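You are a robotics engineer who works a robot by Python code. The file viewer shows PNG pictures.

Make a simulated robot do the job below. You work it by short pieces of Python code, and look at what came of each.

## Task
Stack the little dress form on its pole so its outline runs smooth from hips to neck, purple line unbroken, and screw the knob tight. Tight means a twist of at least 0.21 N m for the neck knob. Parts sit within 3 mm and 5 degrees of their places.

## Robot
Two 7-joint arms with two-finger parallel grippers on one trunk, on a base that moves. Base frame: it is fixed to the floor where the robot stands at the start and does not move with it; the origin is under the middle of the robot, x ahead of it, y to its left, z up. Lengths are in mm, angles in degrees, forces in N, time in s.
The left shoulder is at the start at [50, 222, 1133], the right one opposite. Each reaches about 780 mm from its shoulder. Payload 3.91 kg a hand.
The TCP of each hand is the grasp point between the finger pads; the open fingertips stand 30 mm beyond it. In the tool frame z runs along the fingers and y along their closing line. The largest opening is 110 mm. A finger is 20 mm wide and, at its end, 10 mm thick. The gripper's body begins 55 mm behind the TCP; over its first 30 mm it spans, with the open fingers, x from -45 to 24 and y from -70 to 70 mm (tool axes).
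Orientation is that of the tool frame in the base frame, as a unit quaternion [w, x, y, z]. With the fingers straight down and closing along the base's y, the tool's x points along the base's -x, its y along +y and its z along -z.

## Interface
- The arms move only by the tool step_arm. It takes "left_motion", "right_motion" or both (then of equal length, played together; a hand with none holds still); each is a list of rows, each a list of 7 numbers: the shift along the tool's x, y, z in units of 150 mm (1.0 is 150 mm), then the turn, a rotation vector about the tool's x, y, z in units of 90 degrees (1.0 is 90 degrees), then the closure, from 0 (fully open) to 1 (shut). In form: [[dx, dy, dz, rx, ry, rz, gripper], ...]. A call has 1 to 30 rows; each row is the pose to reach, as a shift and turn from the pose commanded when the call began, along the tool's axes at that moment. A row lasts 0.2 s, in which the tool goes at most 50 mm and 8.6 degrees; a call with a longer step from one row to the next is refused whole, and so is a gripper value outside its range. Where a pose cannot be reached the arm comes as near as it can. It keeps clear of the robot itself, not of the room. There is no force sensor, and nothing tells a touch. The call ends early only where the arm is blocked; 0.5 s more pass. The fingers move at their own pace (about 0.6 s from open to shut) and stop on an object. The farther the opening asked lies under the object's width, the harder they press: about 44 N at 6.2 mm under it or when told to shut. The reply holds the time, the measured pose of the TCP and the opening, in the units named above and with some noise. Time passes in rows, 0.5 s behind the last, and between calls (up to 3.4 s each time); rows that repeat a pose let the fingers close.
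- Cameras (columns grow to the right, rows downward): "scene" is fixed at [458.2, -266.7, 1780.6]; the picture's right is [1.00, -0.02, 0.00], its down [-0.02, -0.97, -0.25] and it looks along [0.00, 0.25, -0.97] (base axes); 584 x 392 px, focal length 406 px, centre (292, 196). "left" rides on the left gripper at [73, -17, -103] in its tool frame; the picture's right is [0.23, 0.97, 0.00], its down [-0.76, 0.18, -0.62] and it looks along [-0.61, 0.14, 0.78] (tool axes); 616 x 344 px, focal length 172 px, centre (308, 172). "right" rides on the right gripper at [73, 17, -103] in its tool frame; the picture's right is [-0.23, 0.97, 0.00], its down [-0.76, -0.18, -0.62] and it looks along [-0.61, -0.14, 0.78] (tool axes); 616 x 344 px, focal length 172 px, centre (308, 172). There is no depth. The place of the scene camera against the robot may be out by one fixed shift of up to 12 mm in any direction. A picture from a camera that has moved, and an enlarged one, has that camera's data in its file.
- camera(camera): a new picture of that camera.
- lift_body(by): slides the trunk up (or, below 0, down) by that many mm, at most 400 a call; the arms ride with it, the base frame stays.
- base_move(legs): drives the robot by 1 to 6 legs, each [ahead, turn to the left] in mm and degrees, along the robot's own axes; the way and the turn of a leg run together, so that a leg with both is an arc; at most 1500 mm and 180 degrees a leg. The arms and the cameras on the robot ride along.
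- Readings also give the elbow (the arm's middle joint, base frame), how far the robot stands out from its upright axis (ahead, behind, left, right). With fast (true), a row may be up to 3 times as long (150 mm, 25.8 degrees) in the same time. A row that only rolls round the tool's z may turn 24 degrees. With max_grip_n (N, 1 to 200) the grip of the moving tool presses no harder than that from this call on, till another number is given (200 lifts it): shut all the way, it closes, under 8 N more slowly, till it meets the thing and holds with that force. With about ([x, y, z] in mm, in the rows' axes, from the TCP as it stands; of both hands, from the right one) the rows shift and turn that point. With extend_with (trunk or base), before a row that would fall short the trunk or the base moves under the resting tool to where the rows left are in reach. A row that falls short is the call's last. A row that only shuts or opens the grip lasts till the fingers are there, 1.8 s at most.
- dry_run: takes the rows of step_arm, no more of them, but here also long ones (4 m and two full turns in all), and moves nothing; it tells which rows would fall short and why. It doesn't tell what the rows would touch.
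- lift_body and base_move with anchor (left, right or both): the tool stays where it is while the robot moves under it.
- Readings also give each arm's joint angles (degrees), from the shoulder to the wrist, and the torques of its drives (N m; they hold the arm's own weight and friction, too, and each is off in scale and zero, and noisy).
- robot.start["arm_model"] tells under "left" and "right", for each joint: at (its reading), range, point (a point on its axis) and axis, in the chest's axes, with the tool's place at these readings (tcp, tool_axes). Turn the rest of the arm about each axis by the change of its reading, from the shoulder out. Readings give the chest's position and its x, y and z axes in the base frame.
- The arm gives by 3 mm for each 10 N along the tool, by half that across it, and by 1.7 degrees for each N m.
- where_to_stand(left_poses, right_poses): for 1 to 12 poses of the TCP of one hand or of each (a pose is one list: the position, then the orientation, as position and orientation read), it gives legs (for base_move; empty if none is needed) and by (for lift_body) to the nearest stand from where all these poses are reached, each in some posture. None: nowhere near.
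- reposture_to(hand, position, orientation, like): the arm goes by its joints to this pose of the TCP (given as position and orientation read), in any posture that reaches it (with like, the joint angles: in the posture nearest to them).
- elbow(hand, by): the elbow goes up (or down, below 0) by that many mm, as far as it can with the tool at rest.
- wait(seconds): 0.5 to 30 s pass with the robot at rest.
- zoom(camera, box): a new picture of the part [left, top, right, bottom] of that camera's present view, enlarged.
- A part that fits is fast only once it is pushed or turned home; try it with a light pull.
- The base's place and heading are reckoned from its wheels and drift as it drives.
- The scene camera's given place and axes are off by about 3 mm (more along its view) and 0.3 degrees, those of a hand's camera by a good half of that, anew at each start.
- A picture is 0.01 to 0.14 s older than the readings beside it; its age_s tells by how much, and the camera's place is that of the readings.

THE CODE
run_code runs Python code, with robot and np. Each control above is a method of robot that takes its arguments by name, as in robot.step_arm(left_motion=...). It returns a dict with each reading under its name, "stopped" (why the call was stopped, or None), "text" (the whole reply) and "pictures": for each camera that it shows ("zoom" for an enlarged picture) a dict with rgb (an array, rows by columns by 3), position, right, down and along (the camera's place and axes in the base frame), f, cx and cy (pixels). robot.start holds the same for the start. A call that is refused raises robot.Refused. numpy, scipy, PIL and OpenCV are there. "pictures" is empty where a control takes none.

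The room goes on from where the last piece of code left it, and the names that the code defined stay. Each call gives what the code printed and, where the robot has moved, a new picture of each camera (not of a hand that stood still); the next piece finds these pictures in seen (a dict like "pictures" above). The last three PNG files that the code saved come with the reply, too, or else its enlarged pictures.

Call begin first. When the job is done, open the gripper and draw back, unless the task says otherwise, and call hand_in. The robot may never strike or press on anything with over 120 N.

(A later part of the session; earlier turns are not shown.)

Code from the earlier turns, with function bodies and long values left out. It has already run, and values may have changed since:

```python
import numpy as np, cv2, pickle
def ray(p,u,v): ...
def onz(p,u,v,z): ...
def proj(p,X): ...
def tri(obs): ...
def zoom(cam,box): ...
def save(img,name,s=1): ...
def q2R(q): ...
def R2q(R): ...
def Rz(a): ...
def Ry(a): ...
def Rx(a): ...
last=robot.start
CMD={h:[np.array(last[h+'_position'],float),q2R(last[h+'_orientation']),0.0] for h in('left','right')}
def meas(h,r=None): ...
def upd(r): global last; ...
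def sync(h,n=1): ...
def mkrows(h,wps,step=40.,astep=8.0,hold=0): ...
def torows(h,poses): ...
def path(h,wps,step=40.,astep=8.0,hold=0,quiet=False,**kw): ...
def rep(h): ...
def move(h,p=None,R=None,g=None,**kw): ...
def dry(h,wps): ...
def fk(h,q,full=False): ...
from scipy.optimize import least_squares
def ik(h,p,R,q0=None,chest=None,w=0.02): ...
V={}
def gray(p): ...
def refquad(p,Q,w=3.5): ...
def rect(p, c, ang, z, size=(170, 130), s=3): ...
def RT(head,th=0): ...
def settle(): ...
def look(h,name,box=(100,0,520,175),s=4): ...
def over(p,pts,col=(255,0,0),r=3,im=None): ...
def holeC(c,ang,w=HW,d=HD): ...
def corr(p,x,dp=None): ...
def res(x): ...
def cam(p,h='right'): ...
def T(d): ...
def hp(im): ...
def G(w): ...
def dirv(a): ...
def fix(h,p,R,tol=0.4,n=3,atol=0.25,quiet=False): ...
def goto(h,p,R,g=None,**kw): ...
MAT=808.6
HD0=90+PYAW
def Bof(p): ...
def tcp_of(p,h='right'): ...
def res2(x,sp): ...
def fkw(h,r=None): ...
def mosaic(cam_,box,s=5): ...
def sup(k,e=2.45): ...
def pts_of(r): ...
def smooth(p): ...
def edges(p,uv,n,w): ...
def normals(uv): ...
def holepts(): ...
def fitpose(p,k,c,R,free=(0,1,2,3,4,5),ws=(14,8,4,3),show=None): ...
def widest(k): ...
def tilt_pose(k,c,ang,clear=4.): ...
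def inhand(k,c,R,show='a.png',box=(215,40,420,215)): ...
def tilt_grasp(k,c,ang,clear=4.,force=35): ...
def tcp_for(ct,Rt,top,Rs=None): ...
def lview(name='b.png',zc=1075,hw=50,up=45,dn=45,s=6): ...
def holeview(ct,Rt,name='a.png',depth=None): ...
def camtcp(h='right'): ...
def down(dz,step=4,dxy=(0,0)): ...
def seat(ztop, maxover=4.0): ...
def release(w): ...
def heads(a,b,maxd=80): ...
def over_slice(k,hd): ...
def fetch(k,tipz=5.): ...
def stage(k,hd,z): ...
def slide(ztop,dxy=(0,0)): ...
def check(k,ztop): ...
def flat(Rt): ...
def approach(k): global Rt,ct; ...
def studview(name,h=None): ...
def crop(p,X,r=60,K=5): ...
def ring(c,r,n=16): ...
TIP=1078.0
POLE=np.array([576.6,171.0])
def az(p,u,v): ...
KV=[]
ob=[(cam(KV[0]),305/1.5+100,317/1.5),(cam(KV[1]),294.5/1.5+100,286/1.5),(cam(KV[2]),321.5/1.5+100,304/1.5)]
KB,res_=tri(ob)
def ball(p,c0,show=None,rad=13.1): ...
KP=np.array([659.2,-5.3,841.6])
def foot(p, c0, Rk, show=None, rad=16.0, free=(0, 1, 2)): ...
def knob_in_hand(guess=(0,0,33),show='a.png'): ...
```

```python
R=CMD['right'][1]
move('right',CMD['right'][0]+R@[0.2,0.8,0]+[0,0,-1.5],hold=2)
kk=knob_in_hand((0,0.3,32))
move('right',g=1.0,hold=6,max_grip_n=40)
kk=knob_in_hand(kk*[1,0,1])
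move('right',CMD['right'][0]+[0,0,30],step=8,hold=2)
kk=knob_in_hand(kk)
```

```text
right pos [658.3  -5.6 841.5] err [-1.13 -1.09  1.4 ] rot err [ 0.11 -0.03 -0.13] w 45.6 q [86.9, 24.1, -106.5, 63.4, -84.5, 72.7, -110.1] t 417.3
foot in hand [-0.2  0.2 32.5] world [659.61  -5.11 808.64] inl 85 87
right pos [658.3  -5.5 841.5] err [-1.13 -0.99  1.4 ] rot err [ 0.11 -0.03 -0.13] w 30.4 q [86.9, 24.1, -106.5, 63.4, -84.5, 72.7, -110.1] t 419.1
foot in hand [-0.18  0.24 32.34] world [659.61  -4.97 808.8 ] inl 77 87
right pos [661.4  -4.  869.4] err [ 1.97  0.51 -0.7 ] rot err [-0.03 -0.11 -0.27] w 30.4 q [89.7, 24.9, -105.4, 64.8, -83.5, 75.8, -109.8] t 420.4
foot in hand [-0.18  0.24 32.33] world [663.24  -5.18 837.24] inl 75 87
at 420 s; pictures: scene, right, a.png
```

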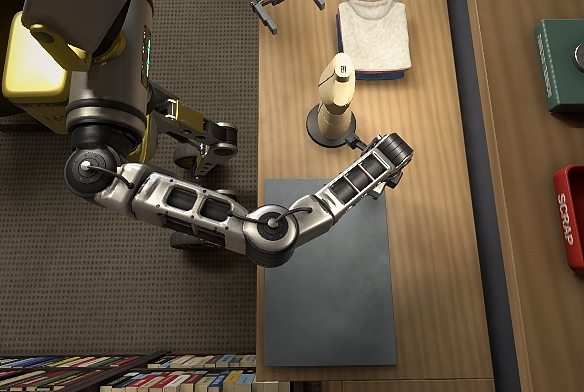

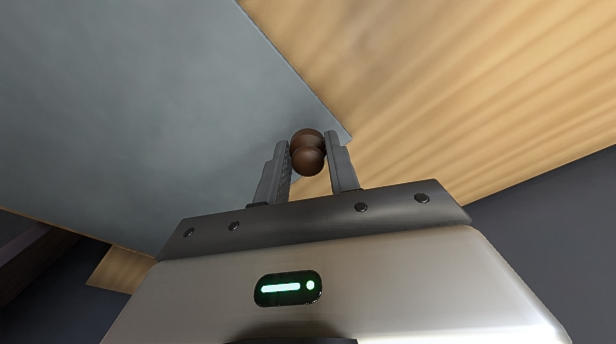

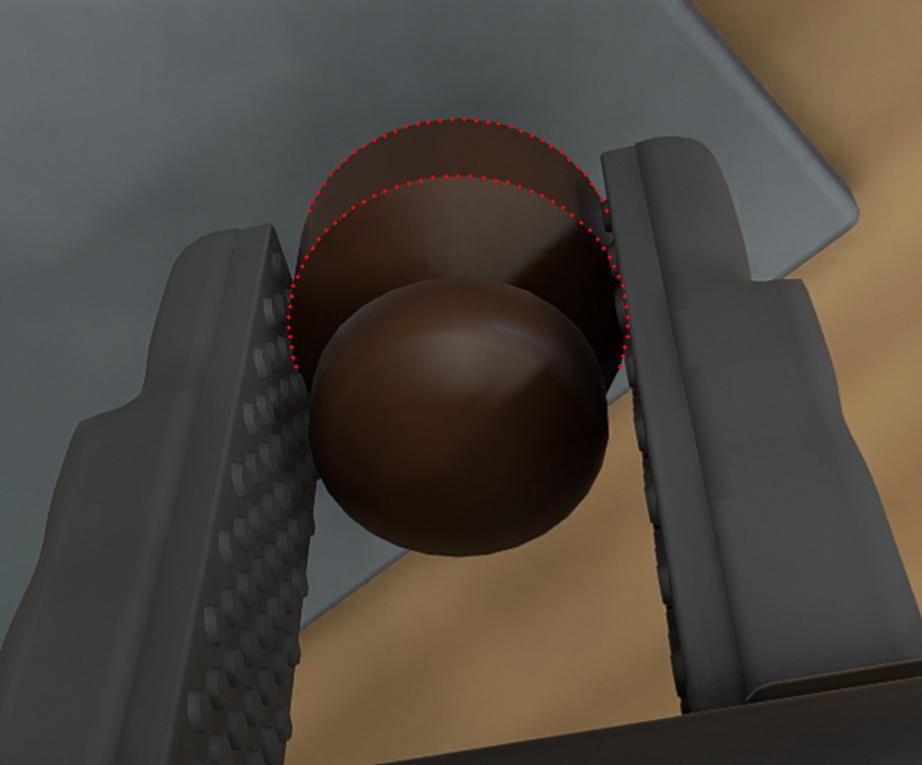

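```python
KZ=32.3
KA=np.array([575.2,170.7])
wp=[([640,-5,1135],RT(150),None),([KA[0],KA[1],1135],RT(190),None),([KA[0],KA[1],TIP+KZ+5],RT(205),None)]
print(dry('right',wp))
path('right',wp[:2],step=35,quiet=True); path('right',wp[2:],step=5,hold=2)
def kview(show=True):
    P=mosaic('right',[257,95,359.6,190],6); tp,tR=tcp_of(P); V['kv']=P
    c,n,N=foot(cam(P),tp+tR@kk,tR@np.diag([1,-1,-1.]),'a.png' if show else None); print('knob bottom',c,'in hand',tR.T@(c-tp),n)
    L=lview(None,zc=1078,hw=30,up=26,dn=18)
    if show: save(L,'b.png',3)
    return c
c=kview()
```

```text
every row is in reach
right pos [ 577.1  171.6 1114.8] err [ 1.9  0.9 -0.5] rot err [-0.19  0.31 -0.18] w 30.4 q [112.4, 5.4, -91.0, 65.2, -69.9, 100.5, -142.7] t 424.9
knob bottom [ 576.81  170.84 1083.14] in hand [-0.02  0.28 31.9 ] 68
at 425 s; pictures: scene, right, a.png, b.png
```

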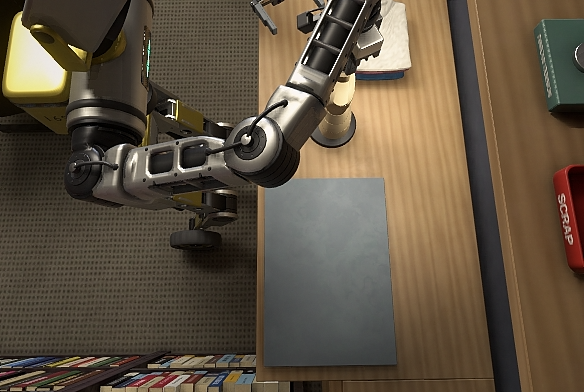

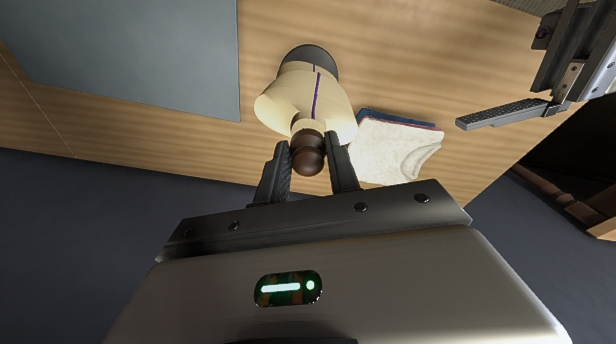

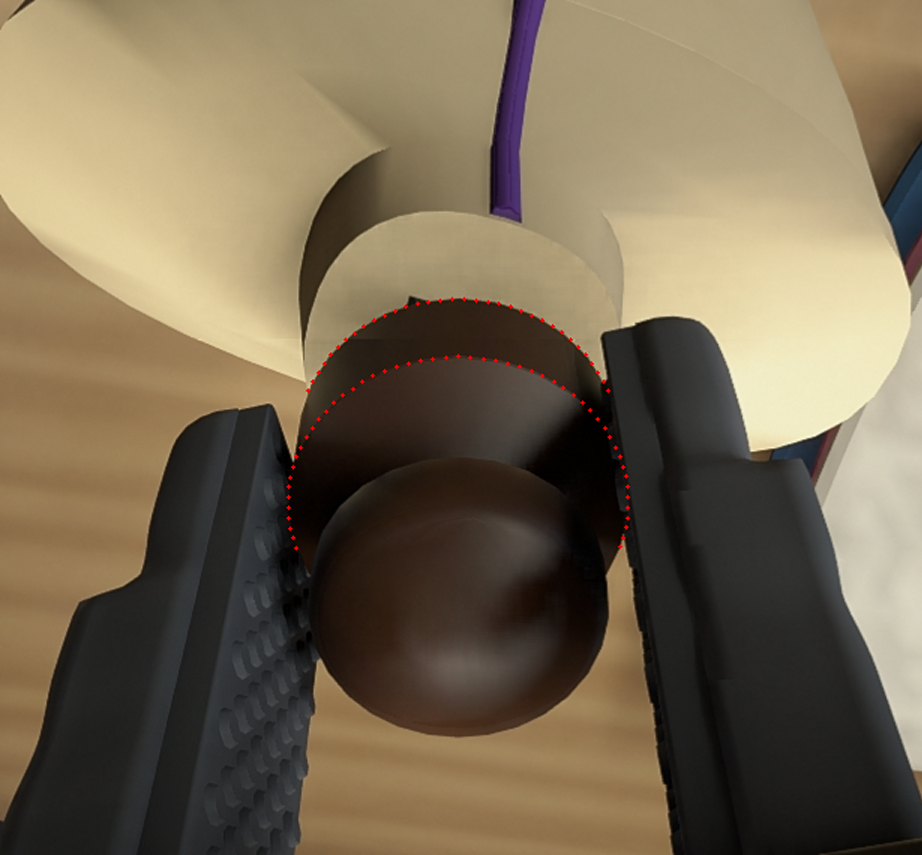

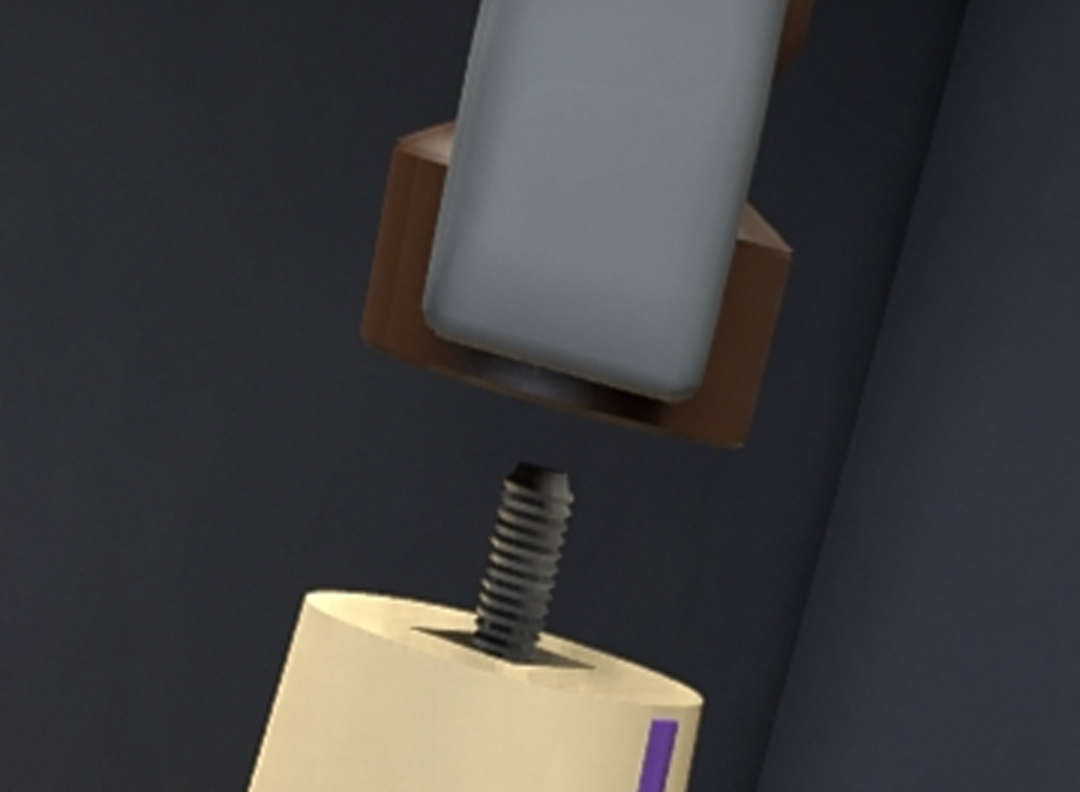

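```python
L=V['lv']; s0=az(L,541/3,468/3); print('lateral mm (left cam)',((az(L,362/3,338/3)+az(L,743/3,446/3))/2-s0)*5.315)
def zat(L,u,v):
    o,d=ray(L,u,v); return o[2]+d[2]*np.linalg.norm(POLE-o[:2])/np.linalg.norm(d[:2])
print('z knob',zat(L,362/3,338/3),zat(L,743/3,446/3),'tip',zat(L,541/3,468/3),'neck',zat(L,305/3,597/3),zat(L,703/3,700/3))
cN2,_=fitpose(cam(V['kv']),'N',[POLE[0],POLE[1],1064.6],Rz(175.04),free=(0,1),ws=(8,4,3),show='a.png'); print('knob-neck',c-cN2)
def kdown(dz,dxy=(0,0)):
    move('right',CMD['right'][0]+[dxy[0],dxy[1],-dz],step=2,hold=1,quiet=True)
    tp,tR=camtcp(); print('cam',tp-[0,0,KZ],'read',meas('right')[0]-[0,0,KZ],'cmd',CMD['right'][0]-[0,0,KZ],'tq',last['right_joint torques'])
kdown(2);kdown(1.5)
```

```text
lateral mm (left cam) 0.32100413945680634
z knob 1083.111177918931 1083.183976043286 tip 1078.0128891892946 neck 1064.92686927553 1065.4741523001985
N top centre [ 575.94  170.89 1064.6 ] ang 175.04 axis lean x,y deg [0. 0.] inl 45/114 med 0.22
knob-neck [ 0.87 -0.04 18.54]
cam [ 577.56  171.24 1081.35] read [ 578.   171.8 1081.1] cmd [ 575.2  170.7 1081. ] tq [13.61, 2.13, 4.91, -0.85, -0.07, 0.01, 0.12]
cam [ 577.18  172.26 1081.08] read [ 577.   170.8 1078.3] cmd [ 575.2  170.7 1079.5] tq [13.63, 2.09, 4.98, -0.78, -0.05, 0.03, 0.1]
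at 426 s; pictures: scene, right, a.png
```

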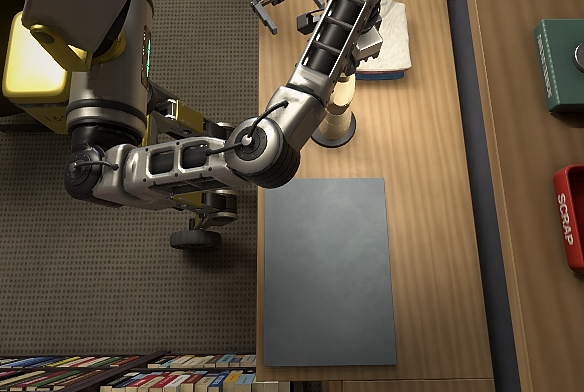

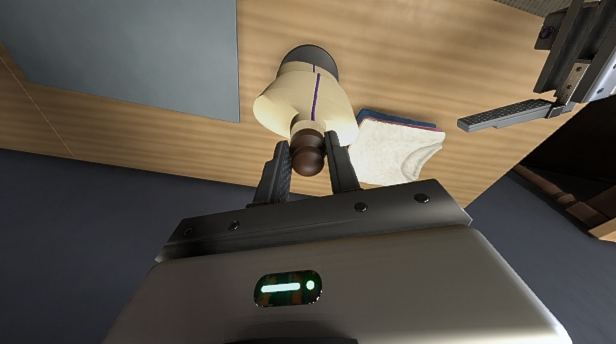

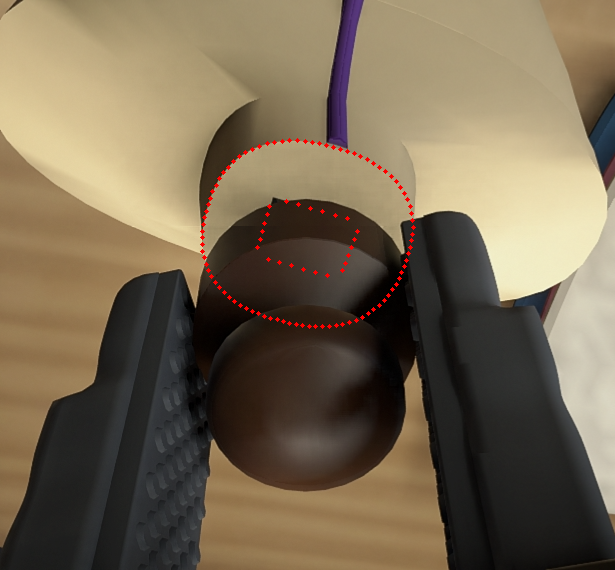

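```python
def side(label='',z0=1056,z1=1112,S_=8):
    L=lview(None,zc=1082,hw=28,up=26,dn=24); o=L['position']; d=np.r_[POLE-o[:2],0]; d/=np.linalg.norm(d); rt=np.cross(d,[0,0,1])
    u,v=np.meshgrid((np.arange(50*S_)+.5)/S_-25,z1-(np.arange(int((z1-z0)*S_))+.5)/S_)
    X=np.r_[POLE,0]+u[...,None]*rt+v[...,None]*np.array([0,0,1.]); uv=proj(L,X).astype(np.float32)-.5
    im=cv2.remap(L['rgb'],uv[...,0],uv[...,1],cv2.INTER_CUBIC); im=(255*(im/255.)**0.7).astype(np.uint8)
    for z in range(int(z0),int(z1)):
        y=int((z1-z)*S_); cv2.line(im,(0,y),(40 if z%5==0 else 15,y),(0,255,0),1)
        if z%5==0: cv2.putText(im,str(z%100),(350,y+5),0,.5,(0,255,0),1)
    cv2.putText(im,label,(45,18),0,.6,(255,255,0),2); return im
ims=[]; t0=last['right_joint torques'][0]
for i in range(9):
    kdown(1.5,(-0.4,0) if i==0 else (0,0)); ims.append(side('%.1f'%(CMD['right'][0][2]-KZ)))
    if t0-last['right_joint torques'][0]>1.3: break
save(np.hstack(ims[-4:]),'a.png')
```

```text
cam [ 575.36  171.06 1079.42] read [ 576.5  171.7 1077.9] cmd [ 574.8  170.7 1078. ] tq [13.59, 2.39, 5.11, -1.03, -0.03, 0.0, 0.09]
cam [ 576.9   171.45 1076.88] read [ 575.5  171.3 1076.2] cmd [ 574.8  170.7 1076.5] tq [13.19, 1.97, 4.94, -0.98, -0.03, 0.04, 0.05]
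cam [ 576.75  171.77 1075.65] read [ 576.   171.1 1074.2] cmd [ 574.8  170.7 1075. ] tq [13.27, 2.19, 4.95, -1.02, -0.03, 0.01, 0.07]
cam [ 576.01  171.34 1074.06] read [ 575.1  171.7 1073.7] cmd [ 574.8  170.7 1073.5] tq [13.25, 2.04, 5.17, -1.15, 0.02, 0.09, 0.05]
cam [ 576.54  171.84 1071.35] read [ 575.4  171.1 1070.5] cmd [ 574.8  170.7 1072. ] tq [13.49, 2.02, 5.04, -0.67, -0.04, 0.05, 0.09]
cam [ 577.04  172.97 1070.1 ] read [ 575.6  171.4 1069.8] cmd [ 574.8  170.7 1070.5] tq [13.51, 2.09, 4.99, -1.11, -0.1, 0.01, 0.08]
cam [ 577.06  172.05 1069.32] read [ 576.   172.1 1068.6] cmd [ 574.8  170.7 1069. ] tq [13.6, 1.28, 4.97, -1.53, -0.19, -0.01, 0.05]
cam [ 577.01  172.05 1069.36] read [ 576.   172.1 1068.6] cmd [ 574.8  170.7 1067.5] tq [12.78, 1.36, 4.45, -0.82, -0.05, -0.01, 0.09]
cam [ 577.06  171.97 1069.3 ] read [ 575.9  172.1 1068.6] cmd [ 574.8  170.7 1066. ] tq [11.71, 1.19, 4.11, -0.4, 0.03, -0.01, 0.1]
at 431 s; pictures: scene, right, a.png
```

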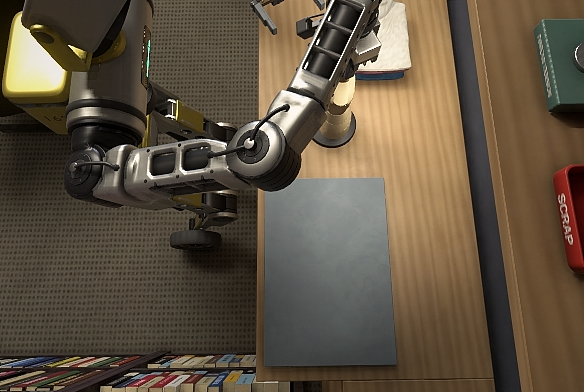

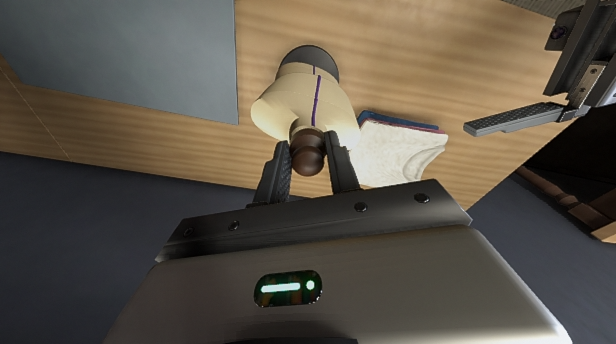

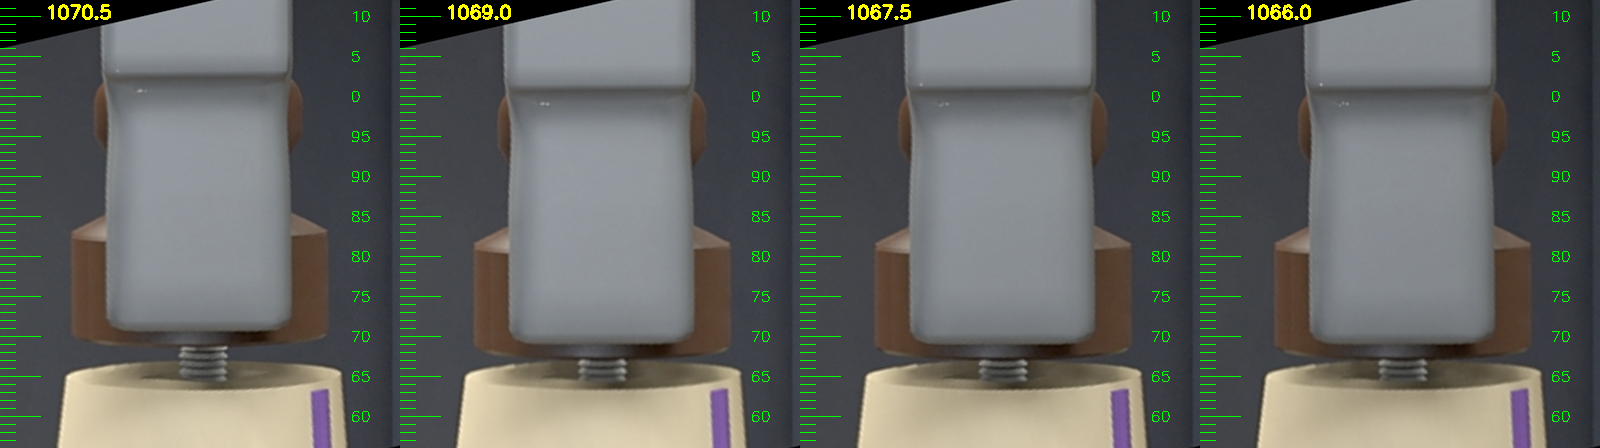

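```python
HEAD=205.
def twist(deg,dz=0.,astep=12,g=None,hold=1,quiet=False):
    # deg>0: clockwise from above
    global HEAD
    n=max(1,int(np.ceil(abs(deg)/80))); p0=CMD['right'][0].copy()
    wps=[(p0+[0,0,-dz*(i+1)/n],RT(HEAD-deg*(i+1)/n),g) for i in range(n)]
    if dz!=0: astep=min(astep,8)
    path('right',wps,astep=astep,hold=hold,quiet=True); HEAD-=deg
    pm,Rm=meas('right'); hm=np.degrees(np.arctan2(Rm[1,0],Rm[0,0])); lag=(hm-HEAD+180)%360-180
    if not quiet: print('head %.0f lag %.2f'%(HEAD,lag),'read',pm-[0,0,KZ],'j7',last['right_joint angles'][6],'w',last['right_width'],'tq',last['right_joint torques'])
    return last['right_joint torques'][6]
kdown(-0.7)
ims=[side('start')]
for i in range(6):
    t=twist(49,0.13)
    if i%2==1: ims.append(side('%.0f'%HEAD))
    if abs(t)>0.35: break
save(np.hstack(ims[-4:]),'a.png')
```

```text
cam [ 577.04  171.96 1069.4 ] read [ 575.9  172.1 1068.6] cmd [ 574.8  170.7 1066.7] tq [11.79, 1.38, 4.41, -0.34, 0.12, 0.06, -0.01]
head 156 lag -0.13 read [ 575.9  172.4 1068.4] j7 -93.4 w 30.4 tq [12.14, 0.42, 3.61, -1.13, 0.08, 0.23, 0.11]
head 107 lag -0.42 read [ 576.   172.6 1068.3] j7 -45.3 w 30.4 tq [11.77, 1.79, 3.29, -0.3, 0.3, 0.59, 0.14]
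head 58 lag -0.26 read [ 576.4  172.6 1068.1] j7 1.4 w 30.4 tq [11.64, 1.23, 3.9, -0.63, 0.52, 0.25, 0.16]
head 9 lag -0.28 read [ 576.1  169.9 1066.4] j7 47.7 w 30.6 tq [12.35, 2.12, 3.68, -1.98, 0.06, 0.11, 0.16]
head -40 lag -0.24 read [ 576.   169.5 1066.3] j7 93.1 w 30.6 tq [11.93, 2.01, 2.96, -2.35, 0.2, 0.02, 0.12]
head -89 lag -0.19 read [ 575.7  169.4 1066.1] j7 138.9 w 30.6 tq [11.83, 2.57, 2.36, -2.57, 0.07, 0.17, 0.11]
at 441 s; pictures: scene, right, a.png
```

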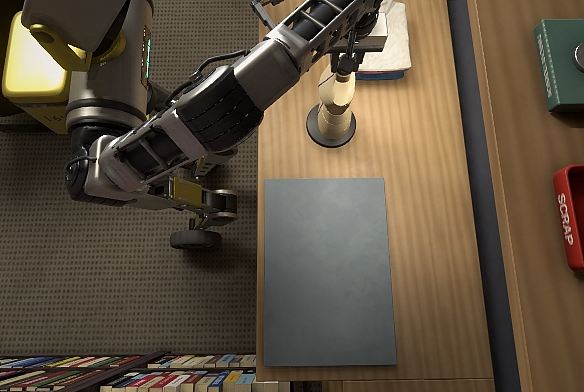

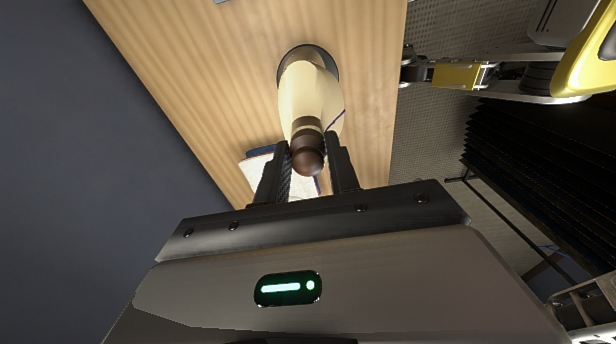

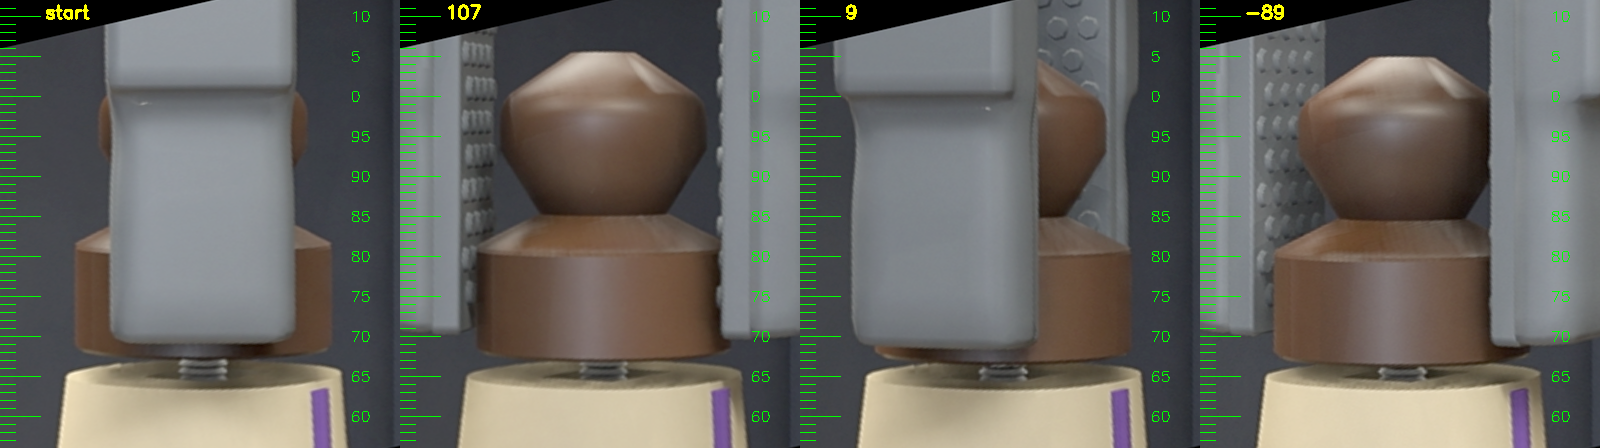

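```python
def regrip(zb,to=205.):
    move('right',np.r_[CMD['right'][0][:2],zb+KZ-0.3],hold=1,quiet=True)
    move('right',g=G(46),hold=2,quiet=True)
    twist(HEAD-to,astep=20,hold=2)
    k=knob_in_hand((0,0,32.3),show=None); R=CMD['right'][1]
    if np.linalg.norm(k-[-0.1,0.24,32.3])>0.6:
        assert np.linalg.norm(k-[-0.1,0.24,32.3])<4
        move('right',CMD['right'][0]+R@(k-[-0.1,0.24,32.3])*0.8,hold=2,quiet=True); k=knob_in_hand((0,0,32.3),show=None)
    move('right',g=1.0,hold=5,max_grip_n=40,quiet=True); print('gripped',last['right_width'],CMD['right'][0]-[0,0,KZ],last['right_joint torques'],last['right_elbow'])
def stroke(n=6,deg=49,lim=0.3):
    for i in range(n):
        t=twist(deg,deg/360*1.05)
        if abs(t)>lim: return True
    return False
ims=[]
regrip(1068.5); kdown(0.7)
hit=stroke(); ims.append(side('s2'))
if not hit:
    regrip(1067.6); kdown(0.7); hit=stroke(); ims.append(side('s3'))
save(np.hstack(ims),'a.png',1.5)
```

```text
head 205 lag 0.18 read [ 576.2  170.5 1068.6] j7 -141.1 w 45.6 tq [13.67, 1.68, 5.28, -0.98, 0.03, 0.12, 0.11]
foot in hand [-0.41  0.15 32.91] world [ 576.33  171.83 1069.06] inl 75 87
foot in hand [-0.42  0.22 32.94] world [ 576.15  171.63 1067.65] inl 76 87
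gripped 30.9 [ 575.05  170.74 1067.71] [13.59, 1.59, 5.25, -0.86, 0.05, 0.05, 0.05] [435.5, -78.1, 1235.4]
cam [ 575.86  171.25 1068.41] read [ 576.2  170.5 1068.6] cmd [ 575.05  170.74 1067.01] tq [12.4, 1.19, 4.61, -0.67, 0.1, 0.11, 0.06]
head 156 lag -0.24 read [ 576.2  171.  1068.5] j7 -92.7 w 30.9 tq [12.73, 2.49, 3.94, -0.6, -0.05, 0.38, 0.16]
head 107 lag -0.42 read [ 576.2  171.3 1068. ] j7 -44.9 w 30.9 tq [13.95, 2.32, 3.81, -1.55, -0.23, 0.39, 0.11]
head 58 lag -0.10 read [ 576.7  171.2 1067.8] j7 2.0 w 30.9 tq [13.93, 2.49, 4.15, -2.13, -0.19, 0.01, 0.13]
head 9 lag -0.40 read [ 577.1  171.2 1067.9] j7 49.4 w 30.9 tq [12.11, 1.96, 4.04, -1.23, 0.45, 0.25, 0.09]
head -40 lag -0.24 read [ 577.1  170.6 1066.5] j7 95.0 w 30.9 tq [11.89, 2.04, 3.6, -1.63, 0.43, 0.27, 0.12]
head -89 lag -0.19 read [ 576.6  170.4 1066.3] j7 139.5 w 30.9 tq [13.11, 2.6, 3.29, -3.35, 0.11, -0.04, 0.11]
head 205 lag 0.18 read [ 576.   172.  1067.7] j7 -141.3 w 45.9 tq [13.66, 1.27, 5.18, -0.81, -0.01, 0.11, 0.16]
foot in hand [ 0.24 -0.2  33.92] world [ 576.   171.5 1067.4] inl 80 87
foot in hand [ 0.68  0.03 32.52] world [ 575.93  171.99 1067.11] inl 82 87
gripped 30.4 [ 574.95  170.31 1066.01] [13.78, 1.36, 5.19, -0.85, 0.0, 0.04, 0.07] [435.1, -77.0, 1235.0]
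cam [ 576.66  172.1  1067.32] read [ 576.   171.2 1067. ] cmd [ 574.95  170.31 1065.31] tq [13.64, 1.41, 5.39, -0.64, 0.0, 0.03, 0.1]
head 156 lag -0.24 read [ 575.9  170.9 1066.9] j7 -92.8 w 30.4 tq [13.28, 0.51, 4.19, -0.74, 0.47, 0.46, 0.16]
head 107 lag -0.33 read [ 576.6  169.5 1066. ] j7 -44.9 w 30.4 tq [12.59, 2.17, 3.47, -1.15, -0.11, 0.46, 0.11]
head 58 lag -0.10 read [ 576.2  169.6 1065.9] j7 2.7 w 30.4 tq [13.89, 1.75, 4.37, -1.97, 0.0, 0.06, 0.12]
head 9 lag -0.28 read [ 576.1  170.8 1065.7] j7 49.6 w 30.4 tq [13.81, 1.82, 4.37, -2.33, 0.05, 0.0, 0.1]
head -40 lag -0.24 read [ 576.3  171.1 1065.6] j7 95.3 w 30.4 tq [13.37, 3.29, 3.08, -3.56, -0.37, 0.16, 0.11]
head -89 lag -0.19 read [ 577.   171.4 1065.3] j7 140.6 w 30.4 tq [13.33, 3.4, 2.63, -3.84, -0.18, 0.51, 0.15]
at 478 s; pictures: scene, left, a.png
```

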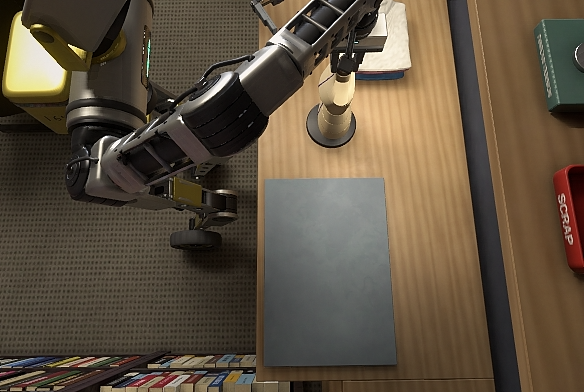

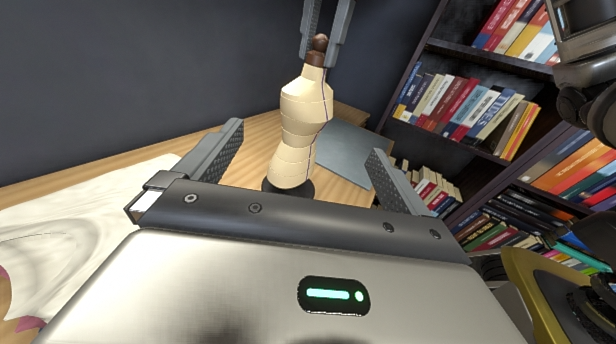

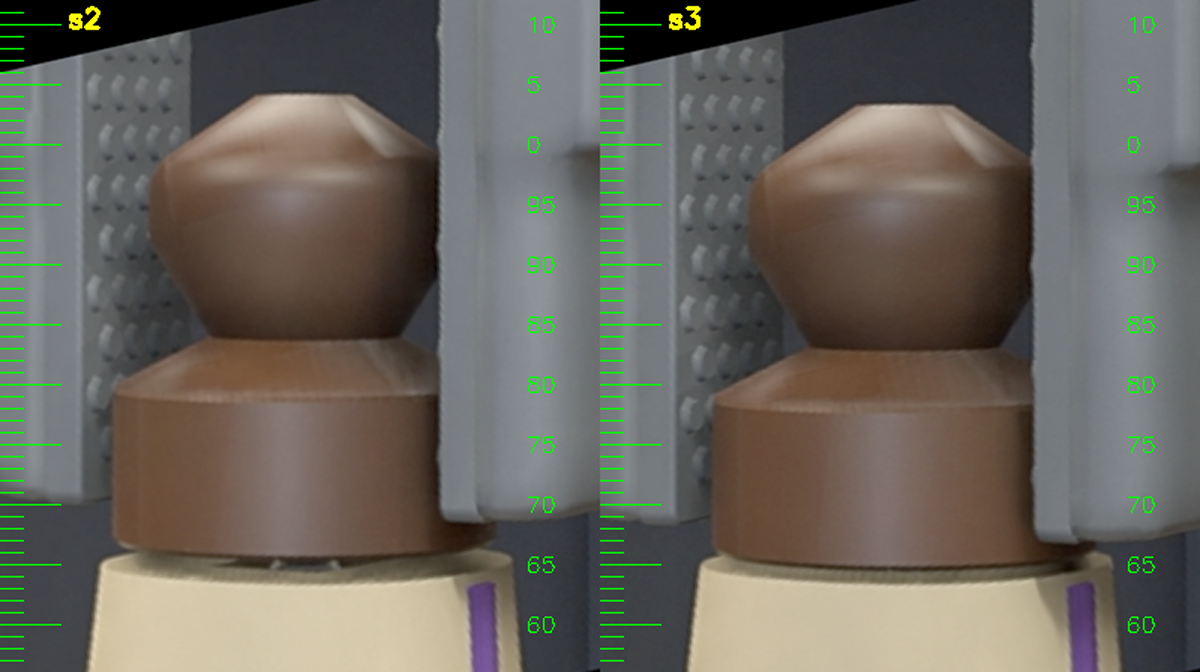

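```python
def regrip(zb,to=205.,force=40):
    move('right',np.r_[CMD['right'][0][:2],zb+KZ-0.3],hold=1,quiet=True)
    move('right',g=G(46),hold=2,quiet=True)
    twist(HEAD-to,astep=20,hold=2)
    k=knob_in_hand((0,0,32.5),show=None); R=CMD['right'][1]
    assert np.linalg.norm(k[:2])<1.5 and 31.5<k[2]<35
    move('right',g=1.0,hold=5,max_grip_n=force,quiet=True); print('gripped',last['right_width'],CMD['right'][0]-[0,0,KZ],last['right_joint torques'])
LOG=[]
def fine(end=-89,deg=10,lim=0.24):
    out=[]
    while HEAD-deg>=end-1:
        t=twist(deg,deg/360.,quiet=True); out.append(t); LOG.append((HEAD,t,last['right_joint angles'][6]))
        if t>lim or t<-0.1: print('torques',out); print('rise at',HEAD); return True
    print('torques',out); return False
CMD['right'][0][:2]  # unchanged
move('right',np.r_[575.0,170.6,CMD['right'][0][2]],quiet=True)
regrip(1066.3,force=25); kdown(0.5)
hit=fine(); ims=[side('s4')]
if not hit:
    regrip(1065.5,force=25); kdown(0.5); hit=fine(); ims.append(side('s5'))
save(np.hstack(ims),'a.png',1.5)
```

```text
head 205 lag -0.18 read [ 576.7  169.3 1067.2] j7 -141.2 w 46.0 tq [13.75, 0.77, 5.09, -0.92, -0.03, 0.12, 0.15]
foot in hand [-0.06  0.78 33.63] world [ 576.88  172.62 1067.03] inl 82 87
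gripped 31.0 [ 575.   170.6 1066. ] [13.64, 1.69, 5.46, -0.93, 0.0, 0.09, 0.07]
cam [ 577.09  172.44 1068.24] read [ 576.4  171.5 1066.2] cmd [ 575.   170.6 1065.5] tq [13.67, 1.42, 5.12, -0.67, 0.03, 0.05, 0.09]
torques [0.13, 0.13, 0.13, 0.13, 0.12, 0.14, 0.1, 0.12, 0.1, 0.11, 0.13, 0.13, 0.11, 0.1, 0.12, 0.13, 0.09, 0.11, 0.1, 0.15, 0.12, 0.13, 0.12, 0.1, 0.13, 0.14, 0.11, 0.13, 0.13]
head 205 lag -0.04 read [ 575.6  171.2 1067. ] j7 -141.1 w 45.4 tq [13.45, 1.38, 5.29, -0.61, 0.02, 0.1, 0.05]
foot in hand [ 0.14  0.46 34.32] world [ 576.79  171.5  1066.31] inl 83 87
gripped 30.6 [ 575.   170.6 1065.2] [13.84, 1.64, 5.24, -0.64, 0.0, 0.12, 0.03]
cam [ 577.01  171.29 1068.19] read [ 575.5  171.5 1066.9] cmd [ 575.   170.6 1064.7] tq [13.78, 1.22, 5.32, -0.56, -0.01, 0.06, 0.04]
torques [0.13, 0.12, 0.17, 0.15, 0.16, 0.18, 0.14, 0.18, 0.15, 0.22, 0.21, 0.24, 0.23, 0.27]
rise at 65.0
at 525 s; pictures: scene, right, left, a.png
```

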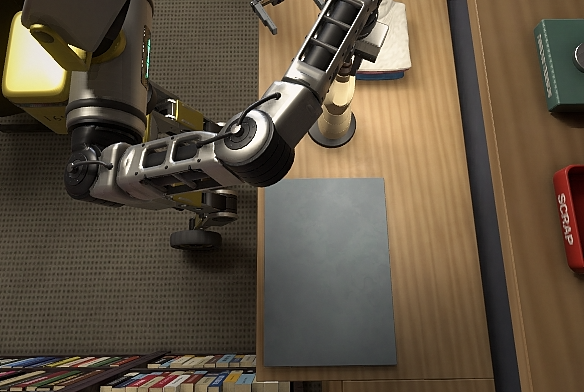

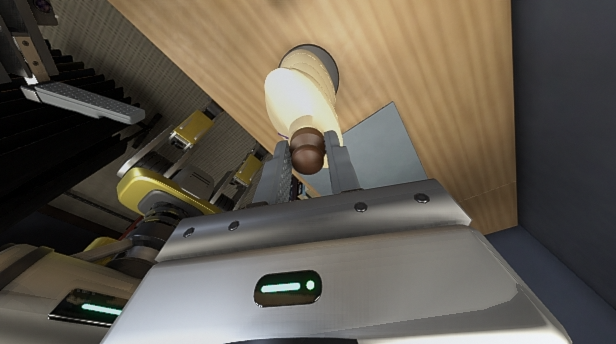

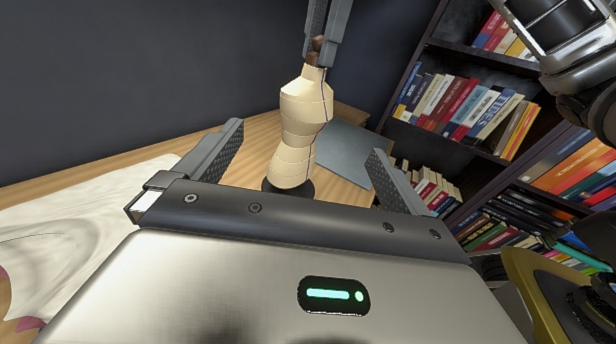

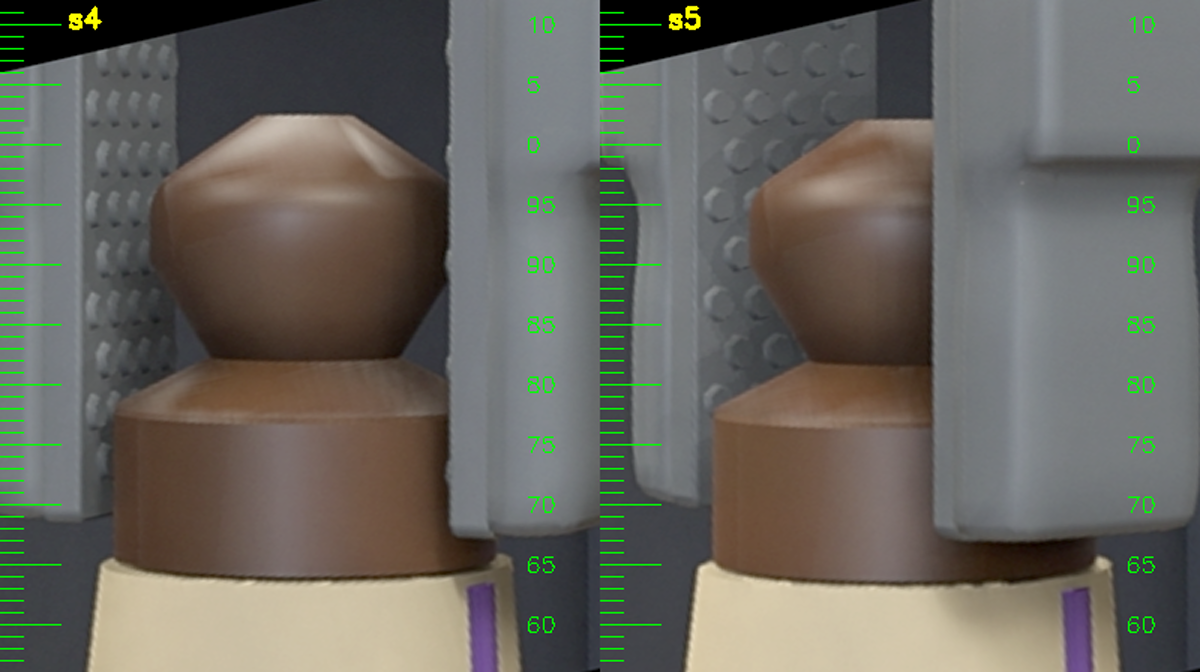

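```python
move('right',g=1.0,hold=3,max_grip_n=40,quiet=True)
ims=[side('before')]
out=[]
while HEAD>-85:
    t=twist(7,0.01,quiet=True); out.append(t); LOG.append((HEAD,t,last['right_joint angles'][6]))
    if np.mean(out[-2:])>0.44 or t>0.5: break
print(HEAD,out,last['right_width'])
ims.append(side('after')); save(np.hstack(ims),'a.png',1.5)
print([settle()['right_joint torques'][6] for i in range(6)])
```

```text
-89.0 [0.24, 0.23, 0.22, 0.25, 0.26, 0.26, 0.28, 0.22, 0.25, 0.31, 0.28, 0.26, 0.34, 0.31, 0.32, 0.29, 0.36, 0.29, 0.33, 0.36, 0.37, 0.38] 30.3
[0.31, 0.29, 0.3, 0.17, 0.18, 0.21]
at 541 s; pictures: scene, right, a.png
```

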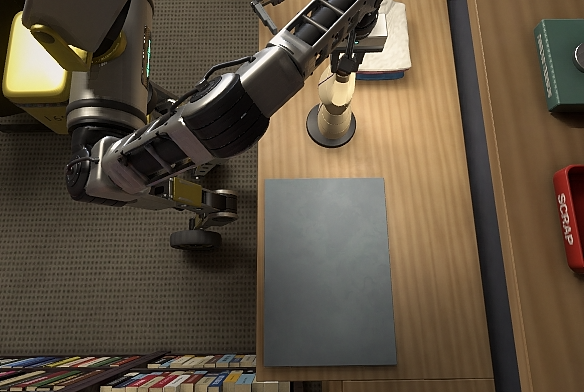

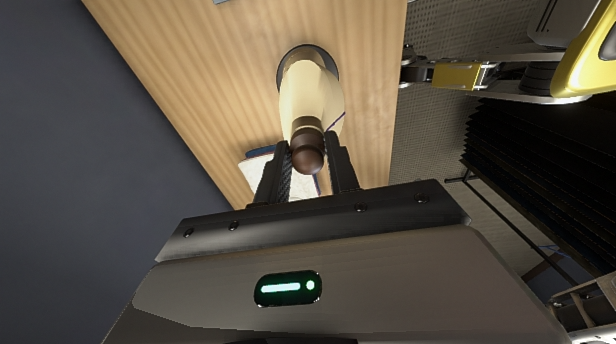

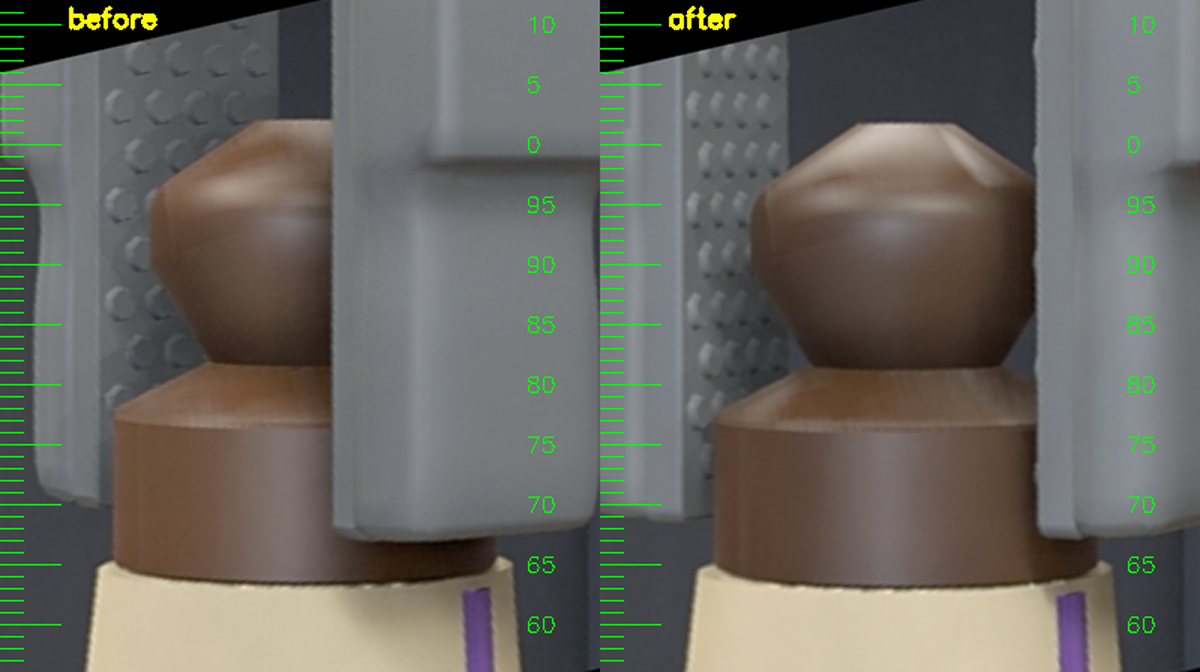

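```python
regrip(1064.6,to=180.,force=40)
out=[]
while HEAD>40:
    t=twist(7,0.01,quiet=True); out.append(t); LOG.append((HEAD,t,last['right_joint angles'][6]))
    if (len(out)>=3 and np.mean(out[-3:])>0.445) or t>0.53: break
print(HEAD,out,last['right_width'])
ims.append(side('final')); save(np.hstack(ims[-2:]),'a.png',1.5)
```

```text
head 180 lag -0.00 read [ 575.7  170.7 1066.7] j7 -116.2 w 46.4 tq [13.68, 0.8, 4.98, -1.0, 0.06, 0.04, 0.12]
foot in hand [ 0.04  0.6  34.41] world [ 576.86  172.23 1064.75] inl 80 87
gripped 30.3 [ 575.   170.6 1064.3] [13.85, 1.6, 5.05, -1.09, 0.01, 0.09, 0.09]
124.0 [0.3, 0.3, 0.42, 0.45, 0.44, 0.4, 0.46, 0.48] 29.8
at 554 s; pictures: scene, right, a.png
```

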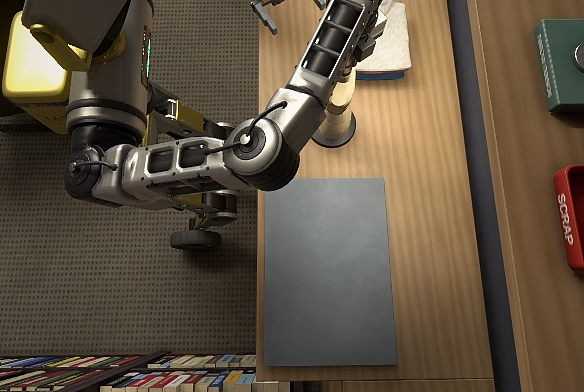

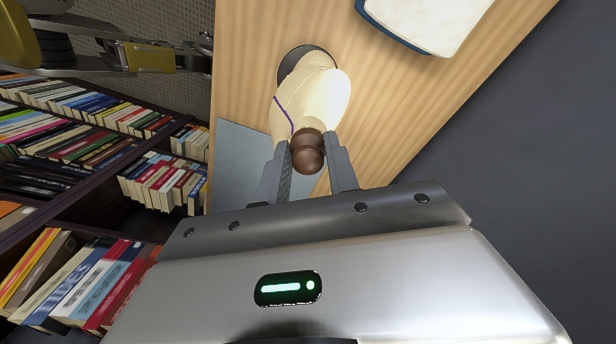

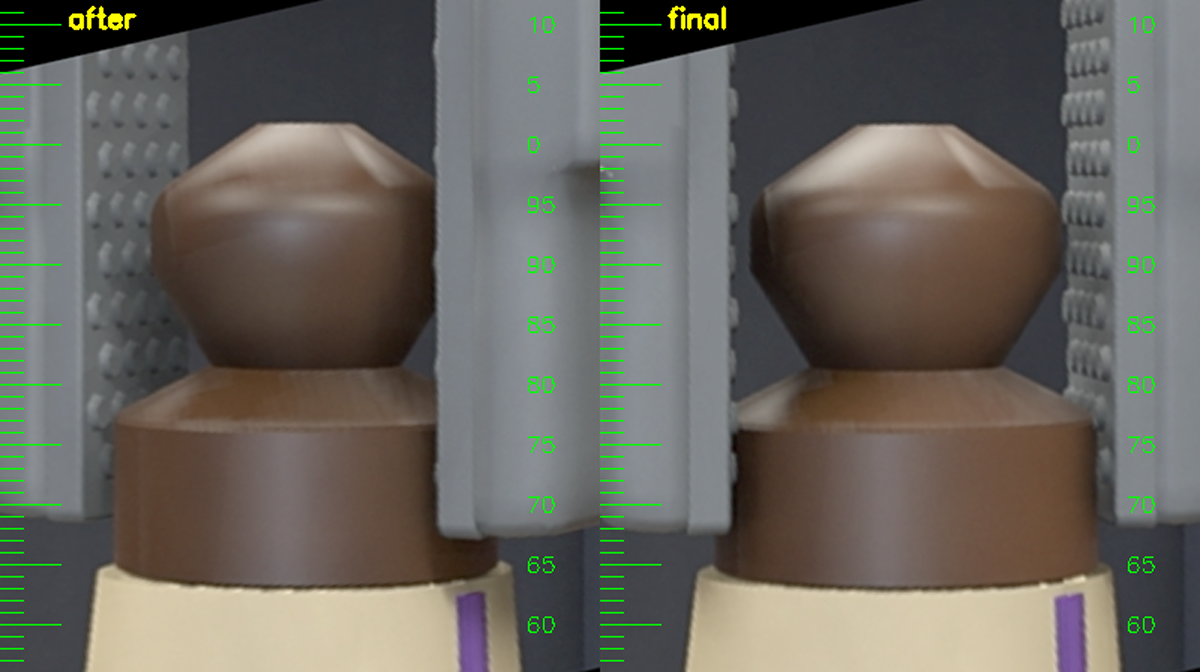

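```python
move('right',g=G(60),hold=3,quiet=True)
move('right',CMD['right'][0]+[0,0,65],step=12,hold=1,g=0.)
P=mosaic('left',[250,20,390,205],6); save(P,'b.png')
wp=[([540,40,1165],RT(HD0),0),([420,40,1120],RT(40,30),0),([400,120,1000],RT(15,70),0)]
print(dry('right',wp))
q=None
for p,R,_ in wp:
    q,e=ik('right',p,R,q); print(np.round(q),round(e,1))
```

```text
right pos [ 574.9  170.3 1163.5] err [-0.1  -0.3   1.98] rot err [ 0.05  0.1  -0.05] w 109.8 q [118.4, 3.0, -92.1, 58.3, -64.9, 104.0, -65.2] t 556.9
right hand would fall short: row 6, 7, 8 (row 6: joint 4 at its end (1 is at the shoulder); short by 26.0 mm and 8.0 degrees; no clear posture reaches the last pose from here; it does with the base -100.0 mm ahead and 0.0 to the left; it does with the tool turned by [-12.0, 19.0, -20.0] degrees about the base axes; with extend_with the robot looks for a place from which the rows are in reach)
[125.  29. -98.  86. -60. 102. -27.] 0.0
[131.  57. -93. 138. -73.  72.  45.] 0.0
[ 114.  -13. -123.  144. -138.  115.  154.] 36.1
at 557 s; pictures: scene, right, b.png
```

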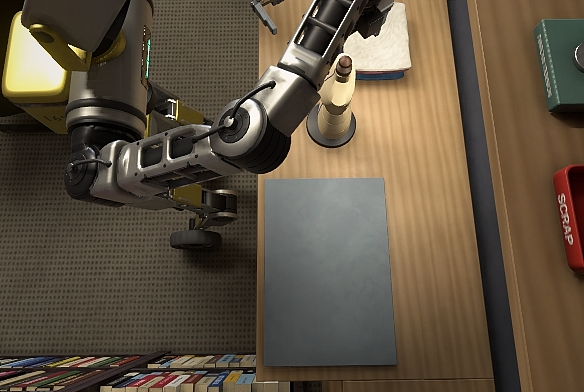

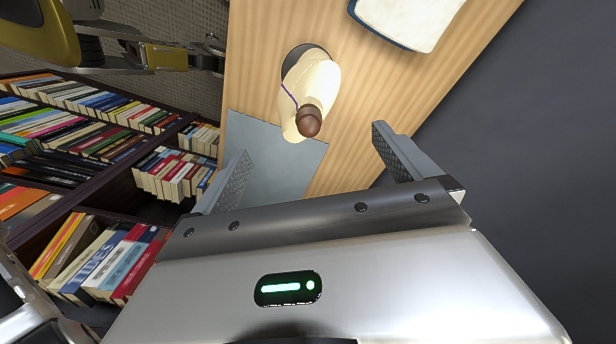

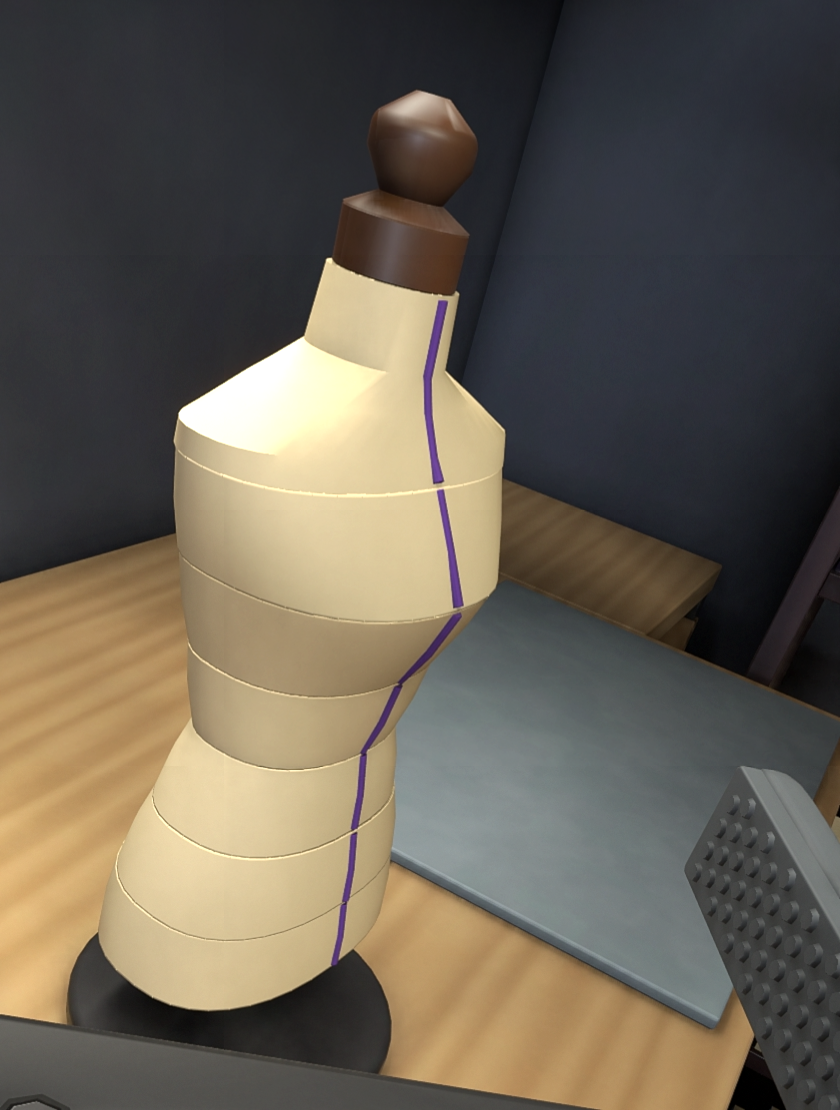

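```python
wp=[([540,40,1165],RT(HD0),0),([470,0,1120],RT(60,35),0),([470,20,1030],RT(55,75),0)]
d=dry('right',wp); print(d)
if d.startswith('every'):
    path('right',wp,hold=2); print(last['right_elbow'],last['stands out'])
    P=mosaic('right',[230,15,390,200],6); save(P,'a.png')
    z=mosaic('scene',[255,0,430,200],4); save(z,'b.png')
```

```text
every row is in reach
right pos [ 470.7   20.5 1032.9] err [0.7 0.5 2.9] rot err [-0.01  0.2  -0.14] w 109.8 q [92.0, 86.3, -106.3, 142.4, -125.0, 7.0, 24.4] t 561.0
[198.3, -361.0, 1129.0] [452.0, 293.0, 582.0, 580.0]
at 561 s; pictures: scene, right, a.png, b.png
```

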